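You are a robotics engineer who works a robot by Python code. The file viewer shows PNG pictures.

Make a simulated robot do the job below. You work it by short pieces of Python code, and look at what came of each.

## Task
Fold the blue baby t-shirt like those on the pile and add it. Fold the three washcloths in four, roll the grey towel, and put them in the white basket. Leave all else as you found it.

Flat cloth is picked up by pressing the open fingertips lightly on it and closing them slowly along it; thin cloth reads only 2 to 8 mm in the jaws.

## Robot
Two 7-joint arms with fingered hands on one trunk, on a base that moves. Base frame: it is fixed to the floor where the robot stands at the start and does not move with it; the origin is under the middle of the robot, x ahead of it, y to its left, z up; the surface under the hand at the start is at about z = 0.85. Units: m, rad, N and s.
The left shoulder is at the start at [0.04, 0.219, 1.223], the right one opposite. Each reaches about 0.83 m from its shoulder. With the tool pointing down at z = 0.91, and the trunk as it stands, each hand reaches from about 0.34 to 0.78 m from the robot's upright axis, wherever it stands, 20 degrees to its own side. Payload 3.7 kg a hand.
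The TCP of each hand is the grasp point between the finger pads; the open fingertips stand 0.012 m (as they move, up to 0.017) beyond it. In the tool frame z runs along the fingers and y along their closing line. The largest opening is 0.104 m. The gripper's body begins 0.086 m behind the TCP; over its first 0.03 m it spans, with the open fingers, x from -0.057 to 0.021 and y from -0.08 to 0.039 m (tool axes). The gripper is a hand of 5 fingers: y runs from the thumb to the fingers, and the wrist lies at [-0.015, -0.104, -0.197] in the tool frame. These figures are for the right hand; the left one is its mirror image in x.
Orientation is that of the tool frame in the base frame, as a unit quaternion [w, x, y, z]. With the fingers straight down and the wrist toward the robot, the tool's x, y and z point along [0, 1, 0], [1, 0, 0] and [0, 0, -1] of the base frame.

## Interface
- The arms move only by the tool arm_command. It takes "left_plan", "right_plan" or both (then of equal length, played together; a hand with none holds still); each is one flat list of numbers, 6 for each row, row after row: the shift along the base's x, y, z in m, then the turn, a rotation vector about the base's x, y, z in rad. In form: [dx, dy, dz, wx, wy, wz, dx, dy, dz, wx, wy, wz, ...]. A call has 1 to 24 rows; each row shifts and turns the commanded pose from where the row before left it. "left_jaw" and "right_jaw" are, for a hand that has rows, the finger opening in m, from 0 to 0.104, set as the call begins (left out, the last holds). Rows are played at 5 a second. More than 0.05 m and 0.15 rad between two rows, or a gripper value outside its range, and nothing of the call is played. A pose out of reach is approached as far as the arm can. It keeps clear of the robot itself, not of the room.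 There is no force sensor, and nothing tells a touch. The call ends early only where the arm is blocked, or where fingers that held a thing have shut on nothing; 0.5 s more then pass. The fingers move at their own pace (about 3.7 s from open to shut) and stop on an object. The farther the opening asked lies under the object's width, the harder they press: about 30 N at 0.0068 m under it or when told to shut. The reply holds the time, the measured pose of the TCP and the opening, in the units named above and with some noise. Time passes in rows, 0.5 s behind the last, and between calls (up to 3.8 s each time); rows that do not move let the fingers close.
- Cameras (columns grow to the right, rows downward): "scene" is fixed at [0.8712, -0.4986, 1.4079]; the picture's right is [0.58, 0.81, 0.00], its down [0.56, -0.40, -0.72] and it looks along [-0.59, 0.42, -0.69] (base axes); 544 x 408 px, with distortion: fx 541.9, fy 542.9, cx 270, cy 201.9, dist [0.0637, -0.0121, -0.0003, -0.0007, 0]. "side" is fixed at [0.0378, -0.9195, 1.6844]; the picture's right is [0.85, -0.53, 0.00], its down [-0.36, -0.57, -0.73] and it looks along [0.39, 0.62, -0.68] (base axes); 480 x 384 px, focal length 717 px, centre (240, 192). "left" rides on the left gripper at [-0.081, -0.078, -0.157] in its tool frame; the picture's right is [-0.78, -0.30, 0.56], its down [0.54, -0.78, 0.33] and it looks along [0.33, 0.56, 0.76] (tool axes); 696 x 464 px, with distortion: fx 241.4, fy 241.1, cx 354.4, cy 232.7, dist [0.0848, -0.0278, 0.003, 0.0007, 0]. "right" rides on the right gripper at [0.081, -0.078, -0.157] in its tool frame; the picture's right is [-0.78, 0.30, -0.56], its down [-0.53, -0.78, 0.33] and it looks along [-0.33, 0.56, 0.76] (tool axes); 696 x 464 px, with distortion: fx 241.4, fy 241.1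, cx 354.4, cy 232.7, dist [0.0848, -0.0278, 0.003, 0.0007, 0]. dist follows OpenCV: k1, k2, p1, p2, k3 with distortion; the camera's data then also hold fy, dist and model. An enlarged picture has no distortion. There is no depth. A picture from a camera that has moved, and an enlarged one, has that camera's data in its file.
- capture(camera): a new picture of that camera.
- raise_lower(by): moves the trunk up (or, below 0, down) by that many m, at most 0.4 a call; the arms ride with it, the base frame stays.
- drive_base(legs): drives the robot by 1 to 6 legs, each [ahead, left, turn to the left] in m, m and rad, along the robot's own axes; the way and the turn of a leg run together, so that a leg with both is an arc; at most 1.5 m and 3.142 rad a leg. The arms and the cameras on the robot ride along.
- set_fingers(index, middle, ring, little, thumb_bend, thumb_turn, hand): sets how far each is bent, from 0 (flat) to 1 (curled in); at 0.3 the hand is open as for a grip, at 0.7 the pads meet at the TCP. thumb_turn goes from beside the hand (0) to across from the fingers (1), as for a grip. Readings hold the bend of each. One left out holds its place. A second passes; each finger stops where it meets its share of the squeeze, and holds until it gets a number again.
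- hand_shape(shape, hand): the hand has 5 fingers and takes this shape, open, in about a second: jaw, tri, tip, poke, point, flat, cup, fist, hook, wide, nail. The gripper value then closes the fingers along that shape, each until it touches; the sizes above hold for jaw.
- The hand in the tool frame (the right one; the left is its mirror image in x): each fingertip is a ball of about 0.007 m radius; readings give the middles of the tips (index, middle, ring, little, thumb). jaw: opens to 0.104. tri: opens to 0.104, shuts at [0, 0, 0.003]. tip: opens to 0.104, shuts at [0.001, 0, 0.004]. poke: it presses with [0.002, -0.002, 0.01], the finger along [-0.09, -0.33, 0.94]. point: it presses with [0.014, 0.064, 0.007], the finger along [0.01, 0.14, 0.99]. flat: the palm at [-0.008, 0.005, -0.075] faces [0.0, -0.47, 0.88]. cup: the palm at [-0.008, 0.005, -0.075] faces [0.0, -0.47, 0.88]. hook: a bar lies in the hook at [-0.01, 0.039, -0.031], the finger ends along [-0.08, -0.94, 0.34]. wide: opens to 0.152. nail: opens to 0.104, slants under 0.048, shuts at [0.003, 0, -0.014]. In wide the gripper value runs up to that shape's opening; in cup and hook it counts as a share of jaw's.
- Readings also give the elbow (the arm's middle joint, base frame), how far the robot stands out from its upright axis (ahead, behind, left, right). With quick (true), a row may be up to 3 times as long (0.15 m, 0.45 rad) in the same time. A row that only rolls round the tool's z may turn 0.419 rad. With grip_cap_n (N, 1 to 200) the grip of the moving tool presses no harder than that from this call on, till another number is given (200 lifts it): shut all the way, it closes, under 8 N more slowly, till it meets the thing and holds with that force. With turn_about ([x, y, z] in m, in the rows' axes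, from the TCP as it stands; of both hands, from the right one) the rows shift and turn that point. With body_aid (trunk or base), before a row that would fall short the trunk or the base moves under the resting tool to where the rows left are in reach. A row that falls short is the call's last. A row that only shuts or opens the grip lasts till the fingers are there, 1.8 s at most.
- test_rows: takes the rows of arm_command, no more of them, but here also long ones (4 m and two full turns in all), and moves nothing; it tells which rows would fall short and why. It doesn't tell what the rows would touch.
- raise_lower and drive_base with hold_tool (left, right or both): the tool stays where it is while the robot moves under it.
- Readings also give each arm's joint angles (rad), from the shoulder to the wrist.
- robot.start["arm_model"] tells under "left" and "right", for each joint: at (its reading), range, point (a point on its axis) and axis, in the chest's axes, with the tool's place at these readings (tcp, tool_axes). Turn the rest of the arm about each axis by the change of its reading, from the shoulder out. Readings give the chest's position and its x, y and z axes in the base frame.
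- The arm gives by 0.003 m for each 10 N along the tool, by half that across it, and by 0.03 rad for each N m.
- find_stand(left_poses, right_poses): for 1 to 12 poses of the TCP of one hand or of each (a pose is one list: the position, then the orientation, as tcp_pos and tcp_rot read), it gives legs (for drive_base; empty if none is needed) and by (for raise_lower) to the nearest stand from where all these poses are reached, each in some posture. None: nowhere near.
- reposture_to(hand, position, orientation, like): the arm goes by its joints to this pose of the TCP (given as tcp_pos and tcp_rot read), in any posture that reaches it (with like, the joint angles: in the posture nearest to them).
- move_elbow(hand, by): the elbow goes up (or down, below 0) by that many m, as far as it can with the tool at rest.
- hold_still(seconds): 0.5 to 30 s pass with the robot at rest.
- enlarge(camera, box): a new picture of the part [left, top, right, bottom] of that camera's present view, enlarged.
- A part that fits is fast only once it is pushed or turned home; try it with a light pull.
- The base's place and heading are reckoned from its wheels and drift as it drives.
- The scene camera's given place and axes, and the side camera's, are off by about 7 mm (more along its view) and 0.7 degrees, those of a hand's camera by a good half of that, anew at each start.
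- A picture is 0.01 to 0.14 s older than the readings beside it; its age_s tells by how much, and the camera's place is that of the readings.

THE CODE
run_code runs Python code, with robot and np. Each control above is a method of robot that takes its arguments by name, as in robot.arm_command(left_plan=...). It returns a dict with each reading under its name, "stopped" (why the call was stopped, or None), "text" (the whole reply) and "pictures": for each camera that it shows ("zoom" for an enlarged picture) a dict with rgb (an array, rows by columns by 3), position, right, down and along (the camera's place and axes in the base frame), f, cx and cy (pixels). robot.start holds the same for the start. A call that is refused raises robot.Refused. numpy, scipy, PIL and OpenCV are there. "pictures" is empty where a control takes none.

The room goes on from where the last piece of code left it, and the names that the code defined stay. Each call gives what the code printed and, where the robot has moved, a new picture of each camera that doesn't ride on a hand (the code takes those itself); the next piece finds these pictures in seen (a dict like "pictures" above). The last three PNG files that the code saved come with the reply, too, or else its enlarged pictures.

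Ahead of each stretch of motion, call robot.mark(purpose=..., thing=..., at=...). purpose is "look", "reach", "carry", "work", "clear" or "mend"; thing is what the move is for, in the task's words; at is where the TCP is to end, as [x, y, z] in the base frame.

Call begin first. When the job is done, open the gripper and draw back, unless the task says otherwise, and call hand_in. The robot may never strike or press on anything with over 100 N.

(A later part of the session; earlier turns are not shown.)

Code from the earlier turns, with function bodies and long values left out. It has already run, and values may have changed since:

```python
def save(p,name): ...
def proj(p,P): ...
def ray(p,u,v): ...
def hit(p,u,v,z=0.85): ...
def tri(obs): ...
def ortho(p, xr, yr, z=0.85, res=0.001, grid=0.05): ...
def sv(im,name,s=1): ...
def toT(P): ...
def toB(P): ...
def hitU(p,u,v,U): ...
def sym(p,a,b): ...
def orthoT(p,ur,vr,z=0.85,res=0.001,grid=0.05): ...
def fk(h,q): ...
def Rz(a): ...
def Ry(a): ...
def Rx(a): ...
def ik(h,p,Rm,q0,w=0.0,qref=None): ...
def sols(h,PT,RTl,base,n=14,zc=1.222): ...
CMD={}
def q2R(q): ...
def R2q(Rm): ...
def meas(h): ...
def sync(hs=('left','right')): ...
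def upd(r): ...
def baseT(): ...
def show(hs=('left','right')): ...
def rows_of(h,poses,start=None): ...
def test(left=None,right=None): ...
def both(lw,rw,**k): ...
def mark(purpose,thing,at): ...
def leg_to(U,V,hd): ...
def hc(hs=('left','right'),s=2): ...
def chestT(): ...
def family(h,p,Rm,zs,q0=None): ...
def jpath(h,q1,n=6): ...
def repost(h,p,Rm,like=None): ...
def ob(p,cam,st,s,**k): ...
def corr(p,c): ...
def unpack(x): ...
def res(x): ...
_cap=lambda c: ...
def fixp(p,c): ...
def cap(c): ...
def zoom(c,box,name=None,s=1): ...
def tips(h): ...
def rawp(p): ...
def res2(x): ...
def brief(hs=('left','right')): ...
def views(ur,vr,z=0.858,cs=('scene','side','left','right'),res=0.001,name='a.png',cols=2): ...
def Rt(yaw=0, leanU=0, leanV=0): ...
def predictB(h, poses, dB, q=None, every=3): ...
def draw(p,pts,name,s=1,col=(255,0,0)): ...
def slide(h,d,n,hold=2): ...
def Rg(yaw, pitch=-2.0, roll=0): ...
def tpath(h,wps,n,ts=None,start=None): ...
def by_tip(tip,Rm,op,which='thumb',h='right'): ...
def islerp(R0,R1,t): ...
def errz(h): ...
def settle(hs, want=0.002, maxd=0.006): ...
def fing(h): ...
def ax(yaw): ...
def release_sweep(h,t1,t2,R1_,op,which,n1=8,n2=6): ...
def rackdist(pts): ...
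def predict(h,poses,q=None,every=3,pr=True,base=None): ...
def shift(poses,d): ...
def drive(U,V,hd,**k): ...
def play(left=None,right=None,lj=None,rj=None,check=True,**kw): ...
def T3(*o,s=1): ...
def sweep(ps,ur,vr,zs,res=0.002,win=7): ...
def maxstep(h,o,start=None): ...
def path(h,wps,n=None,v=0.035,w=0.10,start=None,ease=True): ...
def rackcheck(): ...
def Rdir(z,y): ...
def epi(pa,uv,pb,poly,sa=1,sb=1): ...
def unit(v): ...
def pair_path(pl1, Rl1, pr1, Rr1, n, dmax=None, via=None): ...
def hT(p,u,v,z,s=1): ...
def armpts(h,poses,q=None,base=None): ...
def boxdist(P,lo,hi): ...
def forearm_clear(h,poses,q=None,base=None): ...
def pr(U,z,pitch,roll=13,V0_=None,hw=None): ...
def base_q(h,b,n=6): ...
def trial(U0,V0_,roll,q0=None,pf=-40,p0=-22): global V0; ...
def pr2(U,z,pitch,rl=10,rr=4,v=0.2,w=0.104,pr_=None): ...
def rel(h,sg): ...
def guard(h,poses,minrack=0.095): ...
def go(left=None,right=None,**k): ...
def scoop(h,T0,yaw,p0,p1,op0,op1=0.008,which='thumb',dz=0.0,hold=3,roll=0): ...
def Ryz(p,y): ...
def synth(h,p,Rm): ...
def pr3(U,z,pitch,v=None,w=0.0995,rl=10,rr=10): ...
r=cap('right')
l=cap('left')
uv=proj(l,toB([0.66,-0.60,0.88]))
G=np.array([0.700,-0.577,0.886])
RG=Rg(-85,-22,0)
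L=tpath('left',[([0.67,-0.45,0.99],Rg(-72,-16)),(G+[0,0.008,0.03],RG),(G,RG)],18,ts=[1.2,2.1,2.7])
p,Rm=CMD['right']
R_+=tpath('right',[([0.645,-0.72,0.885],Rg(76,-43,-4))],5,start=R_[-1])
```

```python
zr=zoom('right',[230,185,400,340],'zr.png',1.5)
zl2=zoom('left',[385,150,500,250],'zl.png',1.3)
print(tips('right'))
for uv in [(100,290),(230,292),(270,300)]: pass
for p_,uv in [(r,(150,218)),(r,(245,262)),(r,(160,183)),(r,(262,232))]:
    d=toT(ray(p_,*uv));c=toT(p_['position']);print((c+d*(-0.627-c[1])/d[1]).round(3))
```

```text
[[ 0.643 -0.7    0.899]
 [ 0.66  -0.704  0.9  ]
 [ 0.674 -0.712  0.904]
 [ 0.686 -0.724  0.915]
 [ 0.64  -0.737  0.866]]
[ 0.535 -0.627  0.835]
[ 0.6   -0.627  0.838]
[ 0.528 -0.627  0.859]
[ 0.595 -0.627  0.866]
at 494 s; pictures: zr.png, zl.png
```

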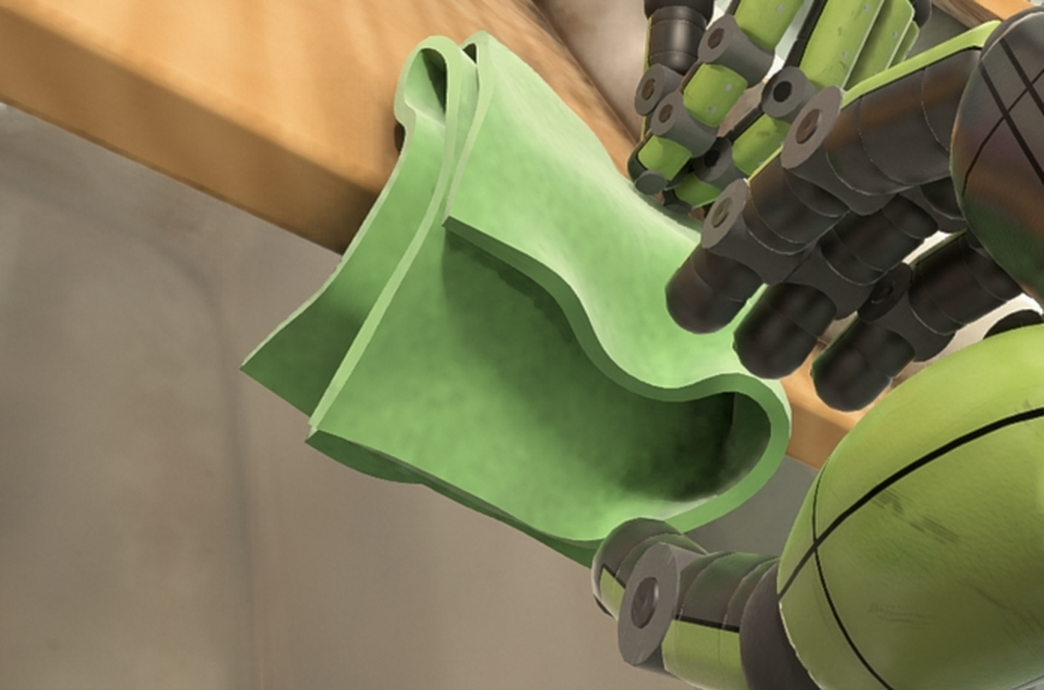

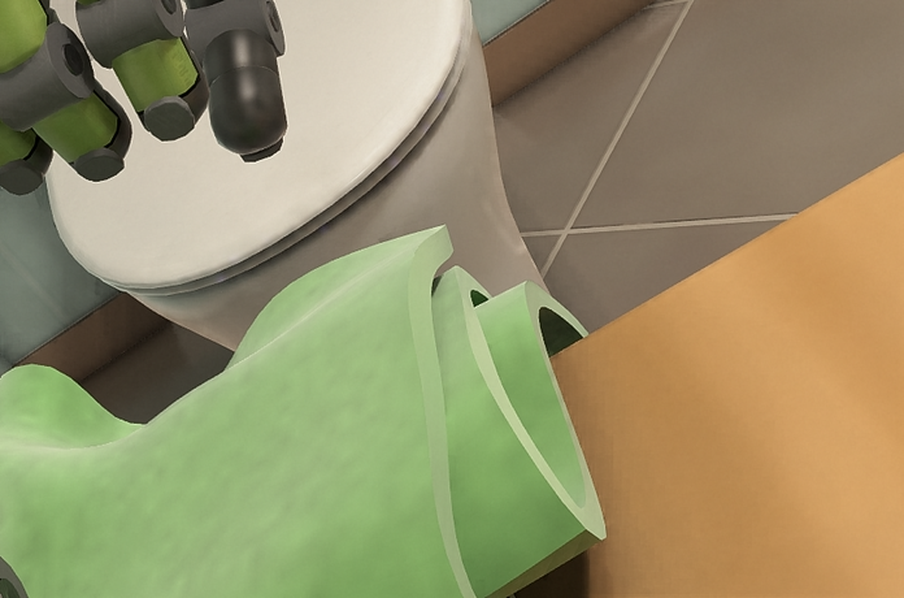

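```python
print('bottom inner');T3((r,231,298),(zr,243/1.5,368/1.5))
print('bottom outer');T3((r,248,321),(zr,305/1.5,441/1.5))
print('top outer');T3((zl2,447/1.3,235/1.3),(zr,447/1.5,220/1.5))
print('top inner edge')
for uv in [(455,268),(475,330),(520,440)]: epi(zl2,uv,zr,[(312,428),(380,300),(440,200),(460,90),(440,42),(405,60),(398,110)],1.3,1.5)
print('bottom inner edge')
for uv in [(535,285),(585,333),(545,355)]: epi(zl2,uv,zr,[(243,368),(340,270),(395,160),(405,120)],1.3,1.5)
d=toT(ray(zr,312/1.5,428/1.5));c=toT(zr['position'])
for v in(-0.66,-0.67,-0.68): print((c+d*(v-c[1])/d[1]).round(3))
```

```text
bottom inner
[ 0.61  -0.626  0.803] [0.0, 0.0]
bottom outer
[ 0.633 -0.631  0.793] [0.0001, 0.0001]
top outer
[ 0.618 -0.645  0.868] [0.0007, 0.0007]
top inner edge
[ 0.618 -0.628  0.873] 0.0
[ 0.621 -0.634  0.857] 0.0
[ 0.625 -0.633  0.833] 0.0
bottom inner edge
[ 0.61  -0.623  0.867] 0.0004
[ 0.608 -0.64   0.84 ] 0.0001
[ 0.614 -0.613  0.863] 0.0002
[ 0.617 -0.66   0.816]
[ 0.612 -0.67   0.823]
[ 0.606 -0.68   0.829]
at 494 s; pictures: none, as the robot has not moved
```

```python
for uv in [(400,238),(330,262),(270,300),(235,360)]: epi(zl2,uv,zr,[(447,220),(520,255),(565,290),(600,355),(650,392),(720,385),(775,400)],1.3,1.5)
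print('inner surface?')
for uv in [(420,475),(520,525),(600,540)]:
    d=toT(ray(zr,uv[0]/1.5,uv[1]/1.5));print([(c+d*(v-c[1])/d[1]).round(3) for v in (-0.645,-0.66)])
```

```text
[ 0.623 -0.648  0.869] 0.0
[ 0.634 -0.651  0.871] 0.0001
[ 0.646 -0.652  0.87 ] 0.0
[ 0.656 -0.648  0.866] 0.0
inner surface?
[array([ 0.657, -0.645,  0.805]), array([ 0.647, -0.66 ,  0.814])]
[array([ 0.693, -0.645,  0.801]), array([ 0.68 , -0.66 ,  0.811])]
[array([ 0.72 , -0.645,  0.805]), array([ 0.705, -0.66 ,  0.815])]
at 494 s; pictures: none, as the robot has not moved
```

```python
RG=Rg(72,-48,-3);Tt=np.array([0.640,-0.641,0.857])
g=by_tip(Tt,RG,0.028,'thumb','right')
R_=tpath('right',[(g[0]+[-0.006,-0.028,-0.003],RG),(g[0],RG)],10)
mark('mend','green washcloth',g[0])
go(right=R_,rj=0.028);brief();print(tips('right'))
zr=zoom('right',[260,190,430,345],'zr.png',1.3)
zl2=zoom('left',[385,150,500,250],'zl.png',1.3)
```

```text
right rack 0.930 pile 0.637 board 0.225 end elb [ 0.3  -0.86  1.02] q [ 0.39  0.83 -0.62  1.24  2.58 -1.07 -1.89]
left cmd [0.7, -0.577, 0.8825] err [-0.7 -0.8  0.7] rot [-0.1 -0.   0. ] open 0.0 tipz [0.8815, 0.8804, 0.8825, 0.8947, 0.8832] [0.7, 0.71, 0.72, 0.72, 0.74, 1.0]
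right cmd [0.6436, -0.6294, 0.875] err [-1.2 -2.3  0.3] rot [ 0.   0.4 -0.1] open 0.0285 tipz [0.8879, 0.8877, 0.8891, 0.899, 0.8575] [0.6, 0.61, 0.62, 0.63, 0.59, 1.0]
[[ 0.642 -0.615  0.888]
 [ 0.657 -0.621  0.888]
 [ 0.672 -0.629  0.889]
 [ 0.683 -0.643  0.899]
 [ 0.64  -0.643  0.857]]
at 498 s; pictures: scene, side, zr.png, zl.png
```

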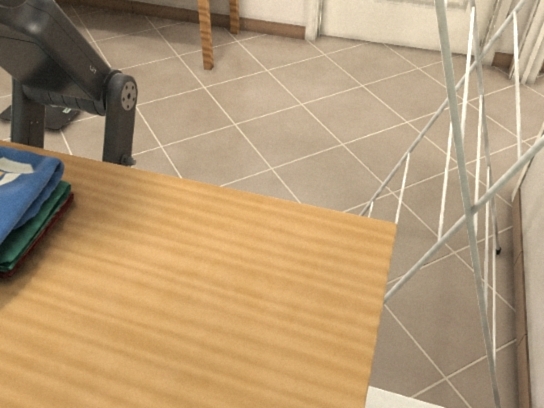

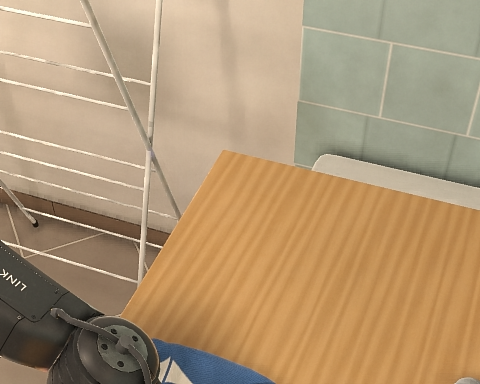

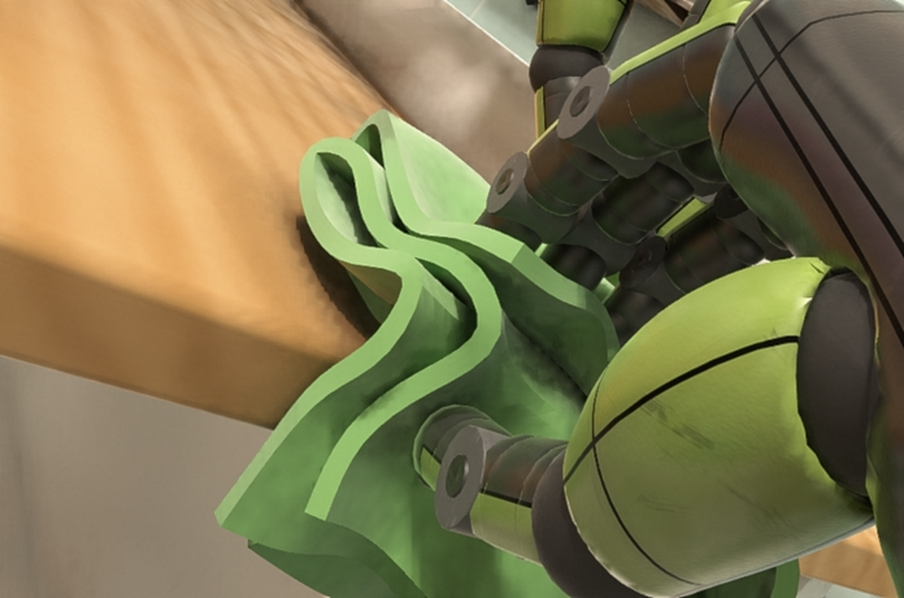

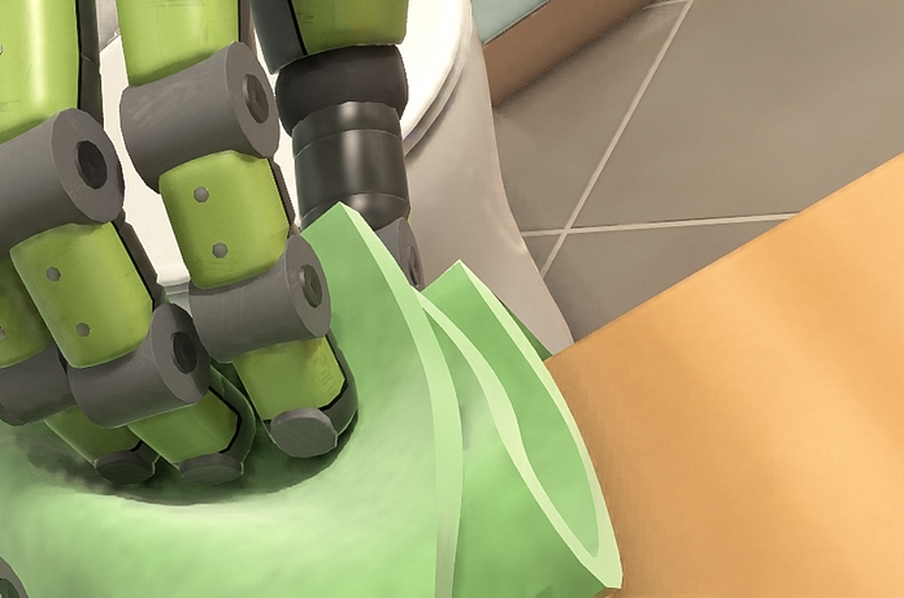

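```python
def two_tips(f,t,yaw,roll=0,h='right'):
    f=np.array(f,float);t=np.array(t,float);d=f-t;a=ax(yaw);pit=-np.degrees(np.arctan2(d[2],d@a));op=np.hypot(d[2],d@a)-0.015
    return by_tip(f,Rg(yaw,pit,roll),max(op,0.002),'fing',h),op,pit
a=ax(72);F=np.array([0.649,-0.621,0.891])
seq=[two_tips(F+[0,0,0.001*i],F-a*dv+[0,0,dz],72,-3) for i,(dv,dz) in enumerate([(0.032,-0.029),(0.036,-0.024),(0.039,-0.018),(0.040,-0.013)])]
print([(round(o,3),round(p)) for _,o,p in seq])
go(right=[s[0] for s in seq]+[seq[-1][0]]);brief();print(tips('right'))
zr=zoom('right',[260,190,430,345],'zr.png',1.3)
zl2=zoom('left',[385,150,500,250],'zl.png',1.3)
```

```text
[(np.float64(0.028), -42), (np.float64(0.029), -35), (np.float64(0.029), -27), (np.float64(0.028), -22)]
right rack 0.930 pile 0.613 board 0.238 end elb [ 0.31 -0.89  1.07] q [ 0.56  0.99 -0.74  1.55  2.04 -0.9  -1.3 ]
left cmd [0.7, -0.577, 0.8825] err [-0.8 -0.6  0.7] rot [-0.1 -0.   0. ] open 0.0 tipz [0.8815, 0.8804, 0.8825, 0.8947, 0.8832] [0.7, 0.71, 0.72, 0.72, 0.74, 1.0]
right cmd [0.6403, -0.6405, 0.8899] err [-0.7 -1.9  0.3] rot [ 0.   0.1 -0.1] open 0.0186 tipz [0.8929, 0.8927, 0.8961, 0.9092, 0.8806] [0.62, 0.63, 0.67, 0.67, 0.63, 1.0]
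[[ 0.64  -0.623  0.893]
 [ 0.655 -0.631  0.893]
 [ 0.669 -0.641  0.896]
 [ 0.682 -0.649  0.909]
 [ 0.635 -0.657  0.881]]
at 502 s; pictures: scene, side, zr.png, zl.png
```

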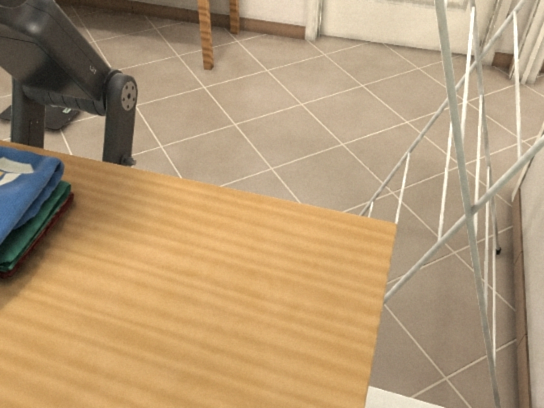

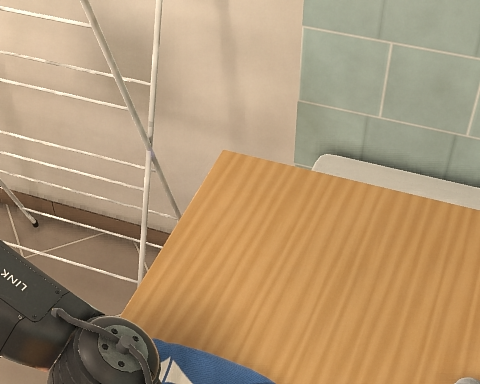

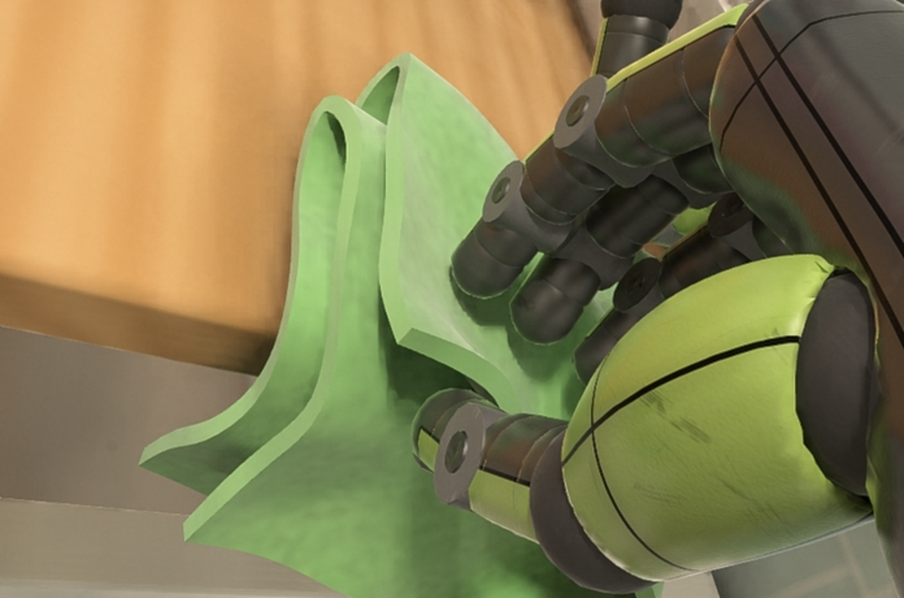

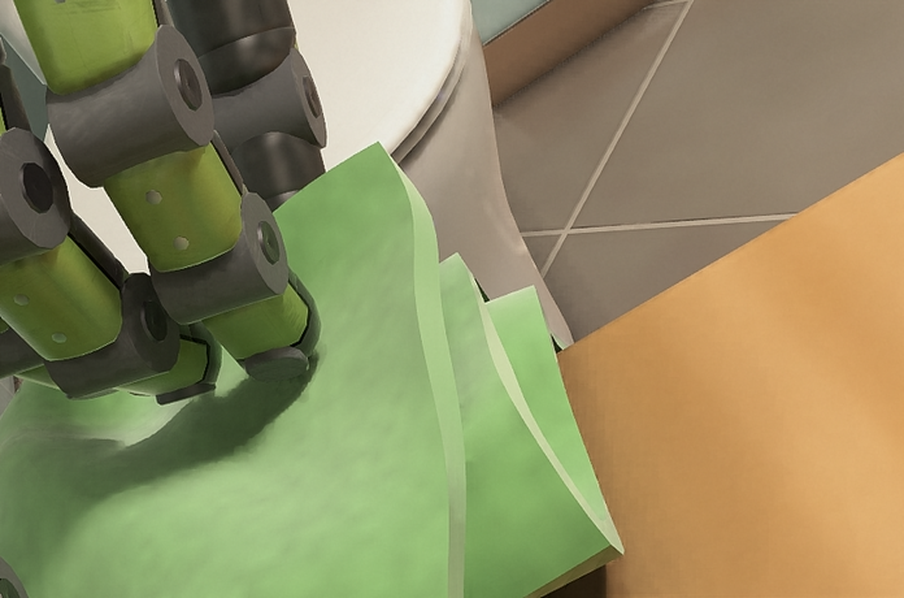

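```python
p,Rm=CMD['right']
R_=[(p+np.array([0.001,0.005,0.0])*min(1,(i+1)/3),Rm) for i in range(6)]
go(right=R_,rj=0);brief()
zr=zoom('right',[260,190,430,345],'zr0.png',1.0)
R_=tpath('right',[([0.637,-0.652,0.888],Rg(72,-35,-3)),([0.634,-0.666,0.878],Rg(72,-46,-3))],8)
go(right=R_);brief()
zr=zoom('right',[230,170,430,345],'zr.png',1.3)
zl2=zoom('left',[385,150,500,250],'zl.png',1.3)
```

```text
right rack 0.930 pile 0.608 board 0.252 end elb [ 0.32 -0.89  1.08] q [ 0.58  1.   -0.79  1.56  2.05 -0.88 -1.29]
left cmd [0.7, -0.577, 0.8825] err [-0.6 -0.4  0.7] rot [-0.1 -0.   0. ] open 0.0 tipz [0.8815, 0.8804, 0.8825, 0.8947, 0.8832] [0.7, 0.71, 0.72, 0.72, 0.74, 1.0]
right cmd [0.6413, -0.6355, 0.8899] err [-1.1 -1.5  0.5] rot [ 0.1  0.2 -0. ] open 0.0012 tipz [0.8908, 0.8904, 0.8929, 0.9053, 0.8904] [0.67, 0.71, 0.71, 0.71, 0.74, 1.0]
right rack 0.930 pile 0.616 board 0.253 end elb [ 0.29 -0.87  1.03] q [ 0.33  0.86 -0.49  1.23  2.49 -1.16 -1.84]
left cmd [0.7, -0.577, 0.8825] err [-0.6 -0.4  0.6] rot [-0.1 -0.   0. ] open 0.0 tipz [0.8814, 0.8803, 0.8824, 0.8946, 0.8831] [0.7, 0.71, 0.72, 0.72, 0.74, 1.0]
right cmd [0.634, -0.666, 0.878] err [-1.5 -0.3 -0. ] rot [0.1 0.2 0.2] open 0.0009 tipz [0.8825, 0.8785, 0.881, 0.8904, 0.8781] [0.66, 0.71, 0.71, 0.71, 0.75, 1.0]
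at 510 s; pictures: scene, side, zr0.png, zr.png, zl.png
```

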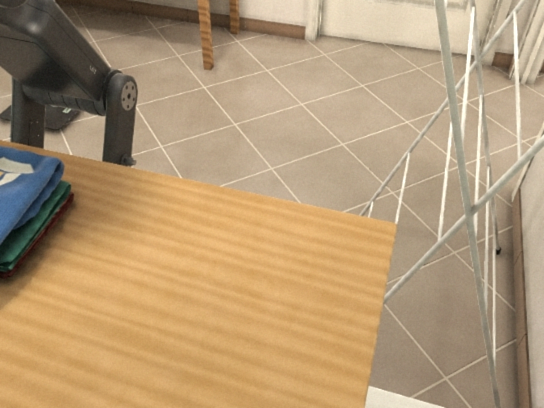

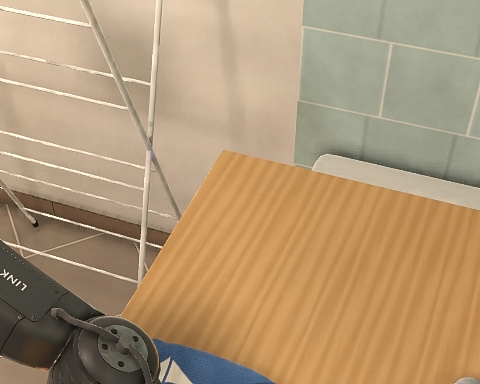

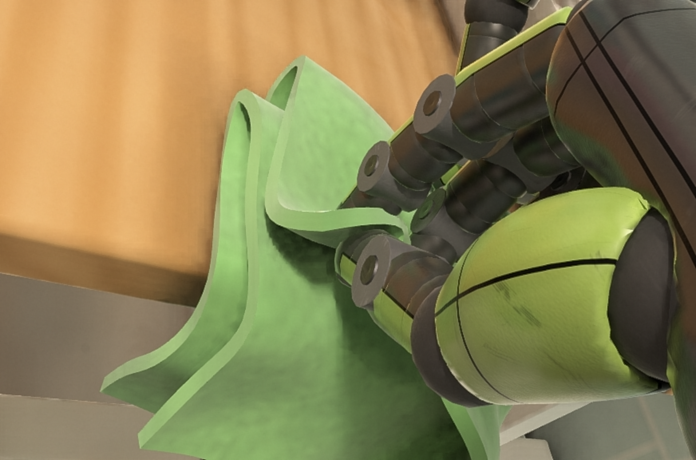

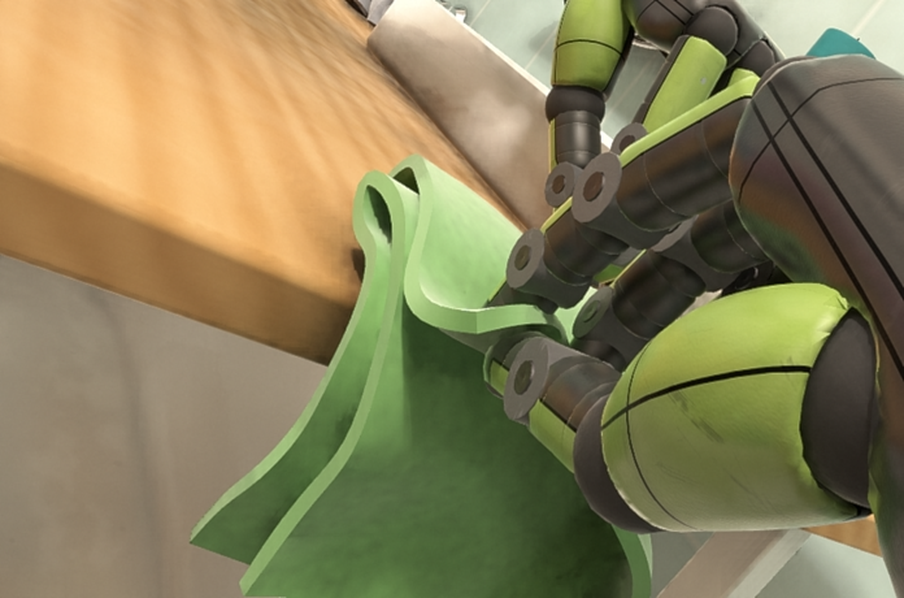

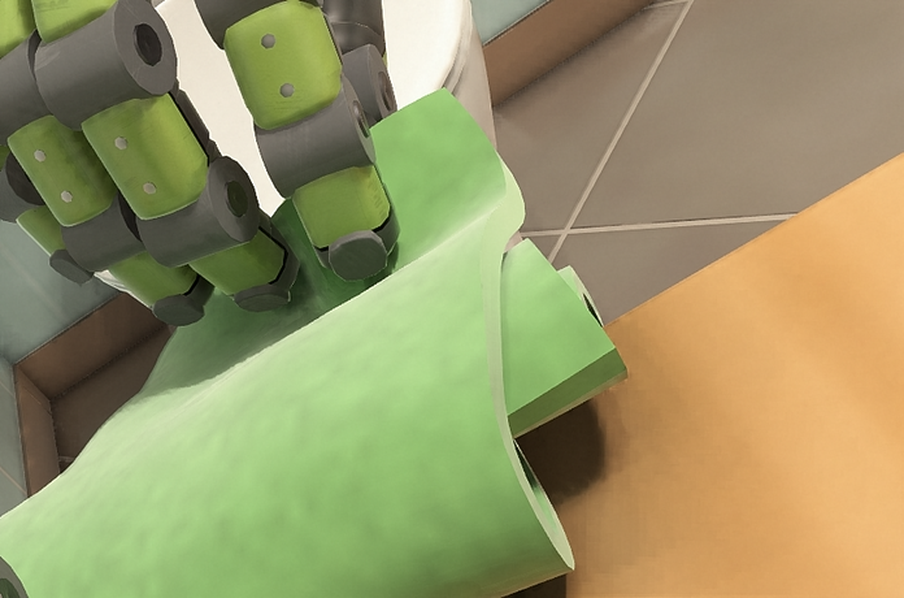

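```python
print('inner loop end');
for uv in [(625,372),(612,345),(590,312),(530,243)]: epi(zl2,uv,zr,[(330,370),(362,270),(357,205),(372,176),(395,195),(400,250),(385,340),(355,440)],1.3,1.3)
print('outer edge')
for uv in [(570,560),(520,445),(497,350),(495,270)]: epi(zl2,uv,zr,[(395,175),(412,160),(425,190),(412,270),(420,310),(478,325)],1.3,1.3)
l=cap('left');sv(orthoT(l,(0.56,0.72),(-0.68,-0.52),z=0.868,res=0.0003,grid=0.02),'a.png')
```

```text
inner loop end
[ 0.607 -0.594  0.872] 0.0012
[ 0.606 -0.597  0.873] 0.0004
[ 0.606 -0.608  0.87 ] 0.0
[ 0.608 -0.612  0.882] 0.0
outer edge
[ 0.625 -0.566  0.878] 0.0037
[ 0.621 -0.579  0.882] 0.0003
[ 0.617 -0.588  0.889] 0.0
[ 0.613 -0.598  0.891] 0.0
at 512 s; pictures: a.png
```

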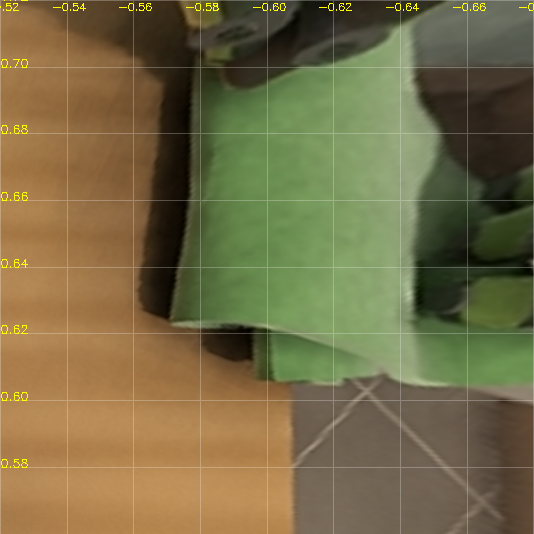

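```python
def poke(tip,Rm,h='left'):
    off=np.array([0.002 if h=='right' else -0.002,-0.002,0.01]);return (np.array(tip,float)-Rm@off,Rm)
RP=Rg(-72,-27,0)
p,Rm=CMD['left']
L=tpath('left',[(p+[0,0.004,0.02],Rm),poke([0.64,-0.585,0.925],RP)],8)
R_=[CMD['right']]*3+tpath('right',[([0.646,-0.666,0.878],CMD['right'][1])],5)
mark('mend','green washcloth',[0.611,-0.608,0.87])
go(left=L,right=R_)
upd(robot.hand_shape(shape='poke',hand='left'));brief()
L=tpath('left',[poke([0.615,-0.603,0.905],RP),poke([0.611,-0.607,0.89],RP)],5)
go(left=L);print(tips('left'))
zl=zoom('left',[300,200,480,340],'zl.png',1.3)
zr=zoom('right',[230,150,430,345],'zr.png',1.3)
```

```text
left rack 0.518 pile 0.148 board 0.176 end elb [ 0.48 -0.14  1.08] q [ 1.09  0.25 -1.43  1.49  1.2  -0.43 -0.11]
right rack 0.930 pile 0.670 board 0.262 end elb [ 0.3  -0.86  1.03] q [ 0.39  0.84 -0.53  1.17  2.5  -1.17 -1.84]
left cmd [0.641, -0.5818, 0.9348] err [-0.2 -0.9  0.6] rot [ 0.3 -0.2 -0.1] open 0.0 tipz [0.9327, 0.9741, 0.9757, 0.982, 0.9705] [0.71, 0.91, 0.91, 0.93, 1.0, 0.96]
right cmd [0.646, -0.666, 0.878] err [-1.  -1.  -0.2] rot [0.  0.2 0.2] open 0.0009 tipz [0.8823, 0.8783, 0.8808, 0.8903, 0.8779] [0.66, 0.71, 0.71, 0.71, 0.75, 1.0]
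left rack 0.517 pile 0.139 board 0.175 end elb [ 0.48 -0.15  1.08] q [ 1.1   0.2  -1.59  1.49  0.92 -0.32  0.21]
[[ 0.61  -0.606  0.899]
 [ 0.613 -0.577  0.941]
 [ 0.626 -0.567  0.946]
 [ 0.636 -0.559  0.952]
 [ 0.599 -0.586  0.936]]
at 519 s; pictures: scene, side, zl.png, zr.png
```

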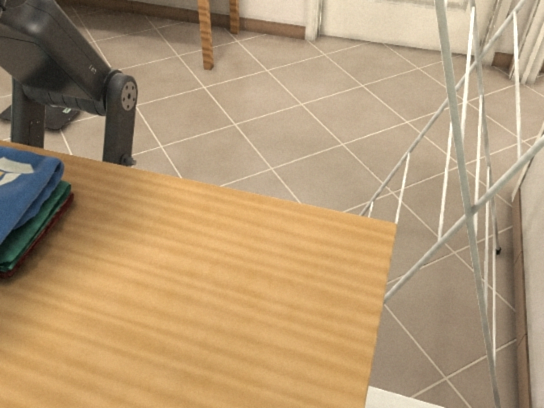

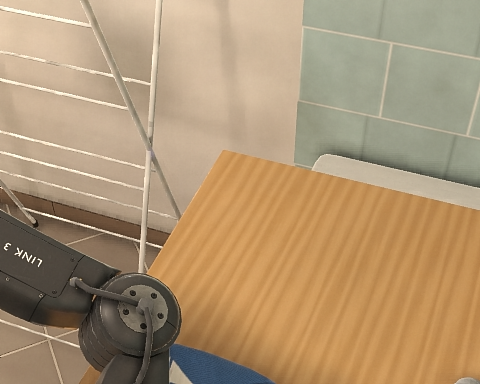

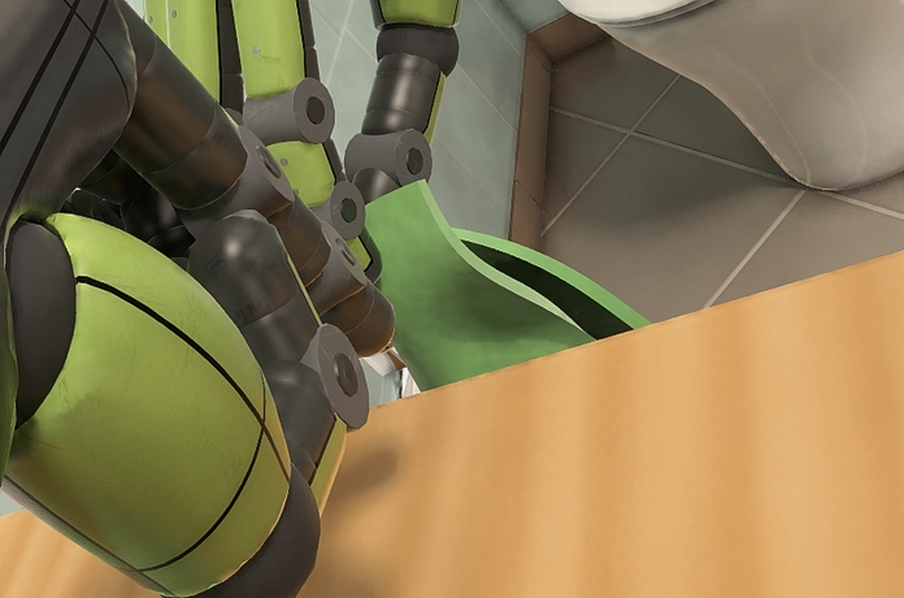

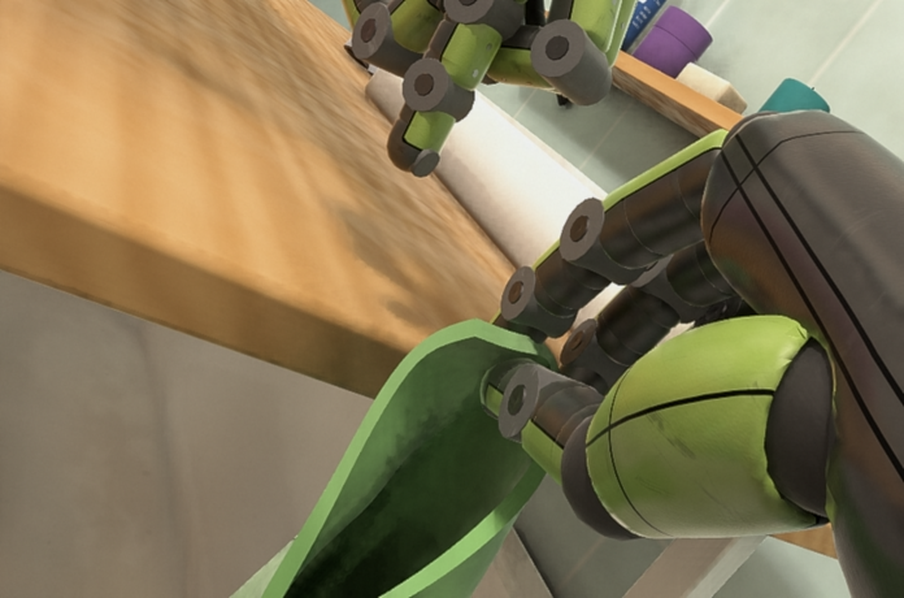

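```python
RLS=Rdir([0,-1,-0.35],[1,0,0])
L=tpath('left',[([0.61,-0.52,0.96],Rg(-55,-20,-5)),([0.60,-0.36,1.02],Rdir([0,-0.8,-0.6],[1,-0.3,0]))],20)
R_=tpath('right',[([0.645,-0.685,0.98],Rg(62,-32,-6)),([0.645,-0.67,1.12],Rg(40,-16,-12)),([0.645,-0.61,1.20],Rg(20,-8,-15)),([0.645,-0.55,1.20],Rg(10,-5,-15))],24)
mark('mend','green washcloth',[0.645,-0.55,1.20])
go(left=L,right=R_)
upd(robot.hand_shape(shape='jaw',hand='left'));brief()
l=cap('left');r=cap('right');sv(np.vstack([l['rgb'],r['rgb']]),'lr.png')
```

```text
left rack 0.380 pile 0.141 board 0.181 end elb [0.33 0.06 1.08] q [ 0.67  0.96 -0.92  2.18  0.85 -0.57  1.3 ]
right rack 0.873 pile 0.566 board 0.268 end elb [ 0.48 -0.78  1.23] q [ 1.57  0.55 -0.99  1.98  0.96 -1.98  0.84]
left cmd [0.6, -0.36, 1.02] err [-0.7  1.   1.4] rot [ 0.3 -0.1 -0.1] open 0.0933 tipz [1.0296, 1.0177, 1.0056, 1.0032, 1.0123] [0.34, 0.35, 0.36, 0.4, 0.36, 0.98]
right cmd [0.645, -0.55, 1.2] err [-1.1 -1.1 -0.6] rot [0.2 0.1 0. ] open 0.0 tipz [1.1938, 1.2004, 1.2072, 1.2226, 1.1998] [0.65, 0.72, 0.71, 0.71, 0.76, 1.0]
at 529 s; pictures: scene, side, lr.png
```

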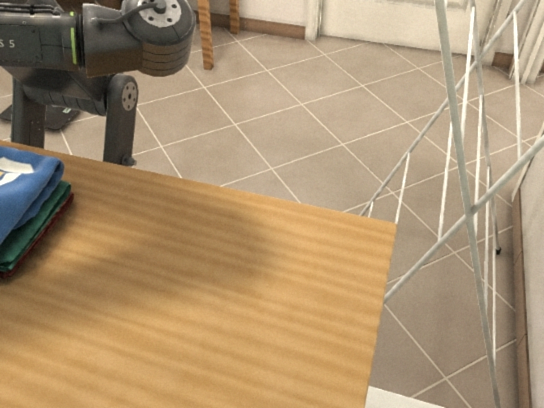

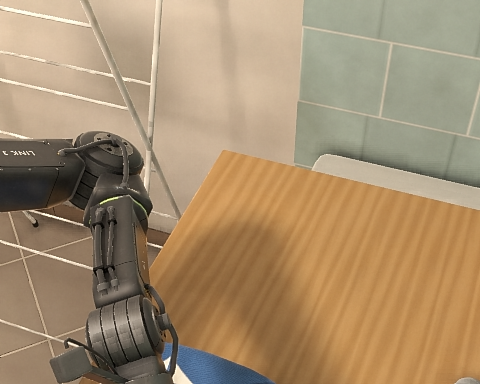

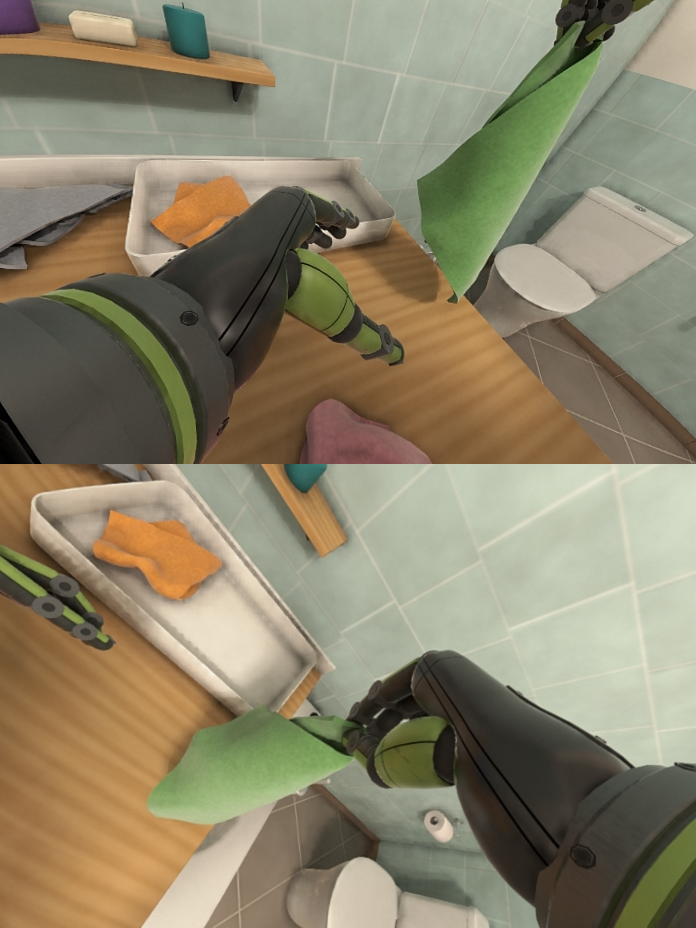

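```python
R_=tpath('right',[([0.645,-0.515,1.19],Rg(14,-5,-15)),([0.645,-0.51,1.16],Rg(16,-5,-15))],9)
L=tpath('left',[([0.61,-0.36,1.02],Rdir([0,-1,-0.45],[1,0,0]))],9)
go(left=L,right=R_,lj=0.04);upd(robot.hold_still(seconds=2.5));brief()
l=cap('left');r=cap('right');sv(np.vstack([l['rgb'],r['rgb']]),'lr.png')
zl=zoom('left',[330,100,660,400],'zl.png',1.3);zr=zoom('right',[110,190,400,420],'zr.png',1.3)
```

```text
left rack 0.382 pile 0.147 board 0.207 end elb [0.32 0.05 1.06] q [ 0.56  0.92 -0.84  2.12  0.9  -0.48  1.43]
right rack 0.853 pile 0.518 board 0.427 end elb [ 0.48 -0.78  1.25] q [ 1.64  0.56 -1.22  2.02  1.   -1.77  0.94]
left cmd [0.61, -0.36, 1.02] err [-1.  -0.4  0.9] rot [ 0.1 -0.1  0.2] open 0.0411 tipz [1.0254, 1.0085, 0.996, 0.9861, 1.0189] [0.55, 0.54, 0.54, 0.54, 0.53, 1.0]
right cmd [0.645, -0.51, 1.16] err [-1.  -1.  -0.8] rot [-0.1  0.3 -0.1] open 0.0 tipz [1.1535, 1.1602, 1.1671, 1.1825, 1.1596] [0.65, 0.72, 0.71, 0.71, 0.76, 1.0]
at 536 s; pictures: scene, side, lr.png, zl.png, zr.png
```

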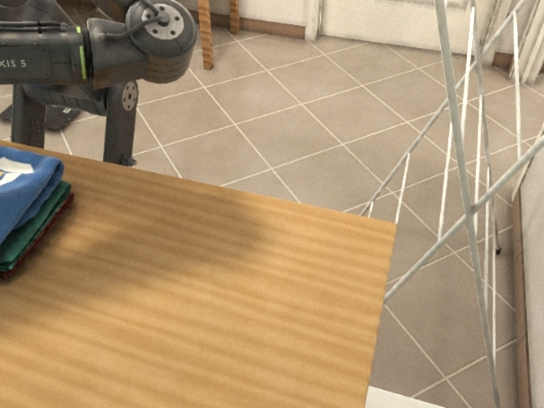

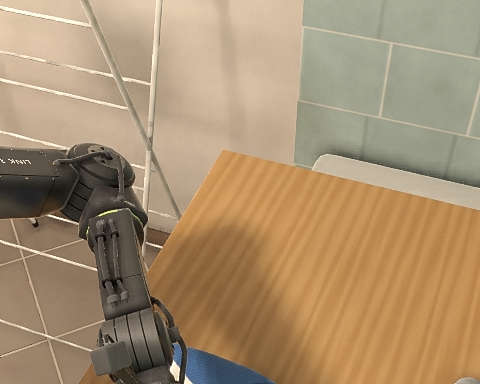

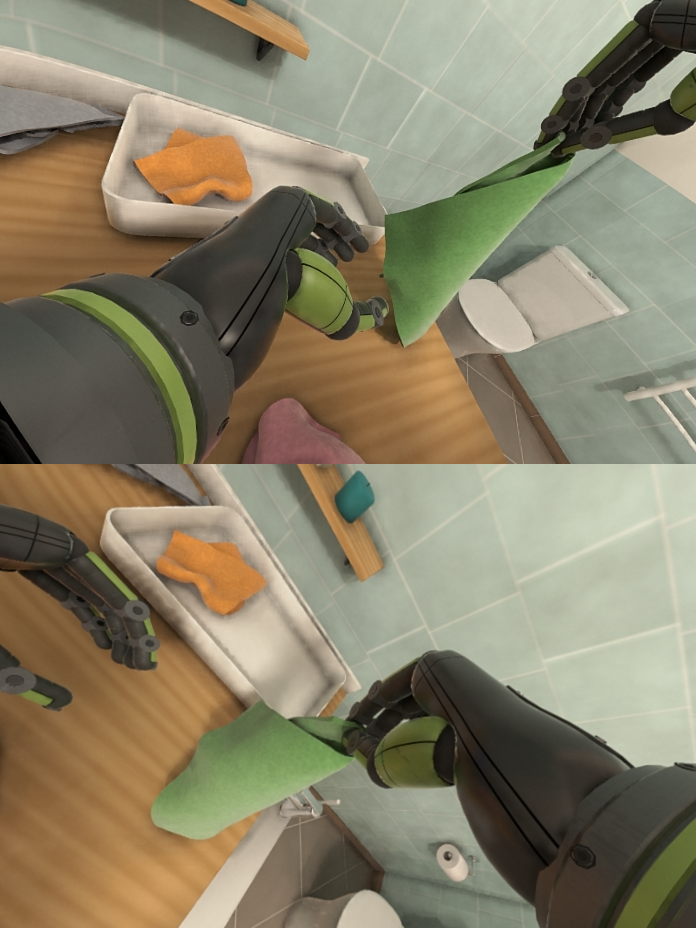

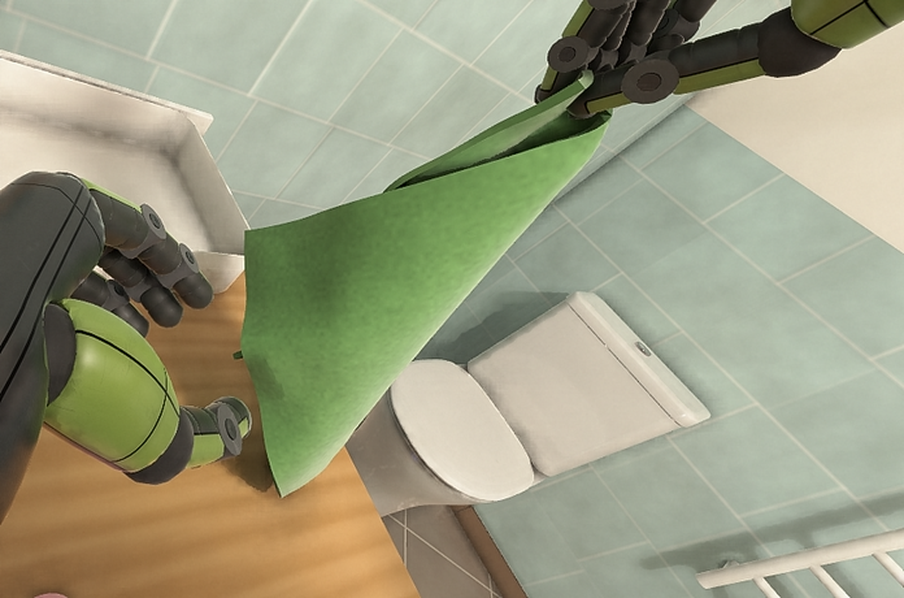

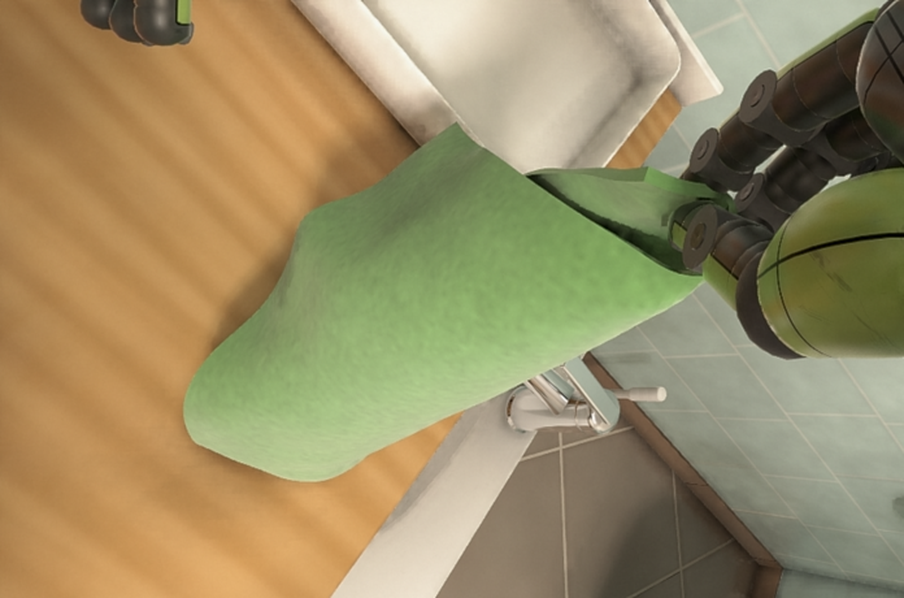

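```python
C=T3((zl,245/1.3,230/1.3),(zr,458/1.3,123/1.3))
for uv in [(330,208),(400,190)]: e1=epi(zl,uv,zr,[(458,123),(520,172),(600,228),(690,275)],1.3,1.3)
for uv in [(245,290),(243,340),(255,400)]: e2=epi(zl,uv,zr,[(458,123),(410,155),(370,187),(310,212),(290,255),(265,305),(205,365),(185,410)],1.3,1.3)
T3((zl,282/1.3,497/1.3),(zr,190/1.3,435/1.3))
```

```text
[ 0.718 -0.464  0.988] [0.0057, 0.0057]
[ 0.673 -0.454  1.054] 0.0033
[ 0.649 -0.448  1.091] 0.0019
[ 0.691 -0.466  0.964] 0.0001
[ 0.663 -0.464  0.945] 0.0
[ 0.629 -0.474  0.922] 0.0001
[ 0.571 -0.514  0.869] [0.0057, 0.0057]
at 536 s; pictures: none, as the robot has not moved
```

```python
R_=tpath('right',[([0.655,-0.52,1.20],Rg(35,-5,-15)),([0.675,-0.535,1.205],Rg(80,-5,-15)),([0.68,-0.54,1.20],Rg(92,-5,-15)),([0.68,-0.54,1.165],Rg(92,-5,-15))],24,ts=[1,2.2,3.2,4.2])
go(right=R_);upd(robot.hold_still(seconds=2.5));brief()
l=cap('left');r=cap('right');sv(np.vstack([l['rgb'],r['rgb']]),'lr.png')
zl=zoom('left',[330,100,660,400],'zl.png',1.3);zr=zoom('right',[110,150,400,400],'zr.png',1.3)
```

```text
right rack 0.863 pile 0.526 board 0.404 end elb [ 0.45 -0.83  1.2 ] q [ 1.44  0.72 -0.95  1.55  1.81 -1.41 -0.83]
Traceback (most recent call last):
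  File "code206", line 2, in <module>
    go(right=R_);upd(robot.hold_still(seconds=2.5));brief()
    ~~^^^^^^^^^^
  File "code123", line 10, in go
    return play(left=left,right=right,**k)
  File "code63", line 19, in play
    r=upd(robot.arm_command(**a));bad=False
          ~~~~~~~~~~~~~~~~~^^^^^
Refused: row 9 steps farther than a row can; nothing moved
at 536 s; pictures: scene, side
```

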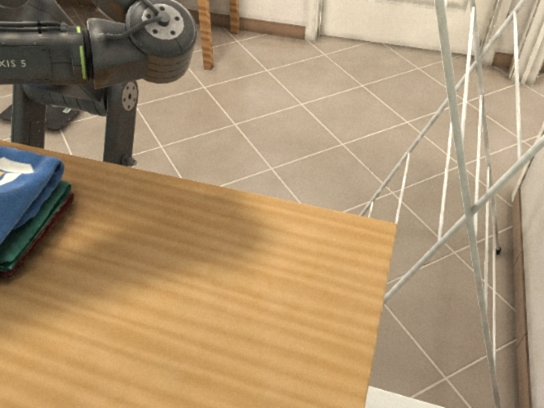

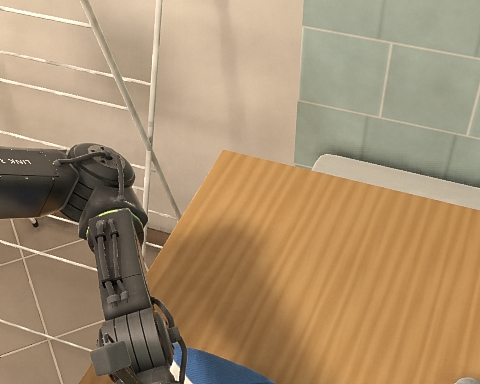

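```python
_tpath=tpath
def tp(h,wps,n,ts=None,start=None):
    o=_tpath(h,wps,n,ts,start)
    while maxstep(h,o,start)>0.98: n+=1;o=_tpath(h,wps,n,ts,start)
    return o
R_=tp('right',[([0.655,-0.52,1.20],Rg(35,-5,-15)),([0.675,-0.535,1.205],Rg(78,-5,-15)),([0.68,-0.54,1.20],Rg(92,-5,-15)),([0.68,-0.54,1.165],Rg(92,-5,-15))],24,ts=[1,2.5,3.4,4.2])
go(right=R_);upd(robot.hold_still(seconds=2.5));brief()
l=cap('left');r=cap('right');sv(np.vstack([l['rgb'],r['rgb']]),'lr.png')
zl=zoom('left',[330,100,660,400],'zl.png',1.3);zr=zoom('right',[110,150,400,400],'zr.png',1.3)
```

```text
right rack 0.864 pile 0.526 board 0.405 end elb [ 0.45 -0.83  1.2 ] q [ 1.45  0.72 -0.96  1.55  1.82 -1.41 -0.83]
left cmd [0.61, -0.36, 1.02] err [-0.6 -1.   0.7] rot [ 0.2 -0.2  0.2] open 0.0411 tipz [1.0252, 1.0084, 0.9958, 0.986, 1.0187] [0.55, 0.54, 0.54, 0.54, 0.53, 1.0]
right cmd [0.68, -0.54, 1.165] err [-1.4 -1.5 -0.8] rot [ 0.1  0.2 -0.1] open 0.0 tipz [1.1584, 1.1655, 1.172, 1.1874, 1.164] [0.65, 0.72, 0.71, 0.71, 0.76, 1.0]
at 544 s; pictures: scene, side, lr.png, zl.png, zr.png
```

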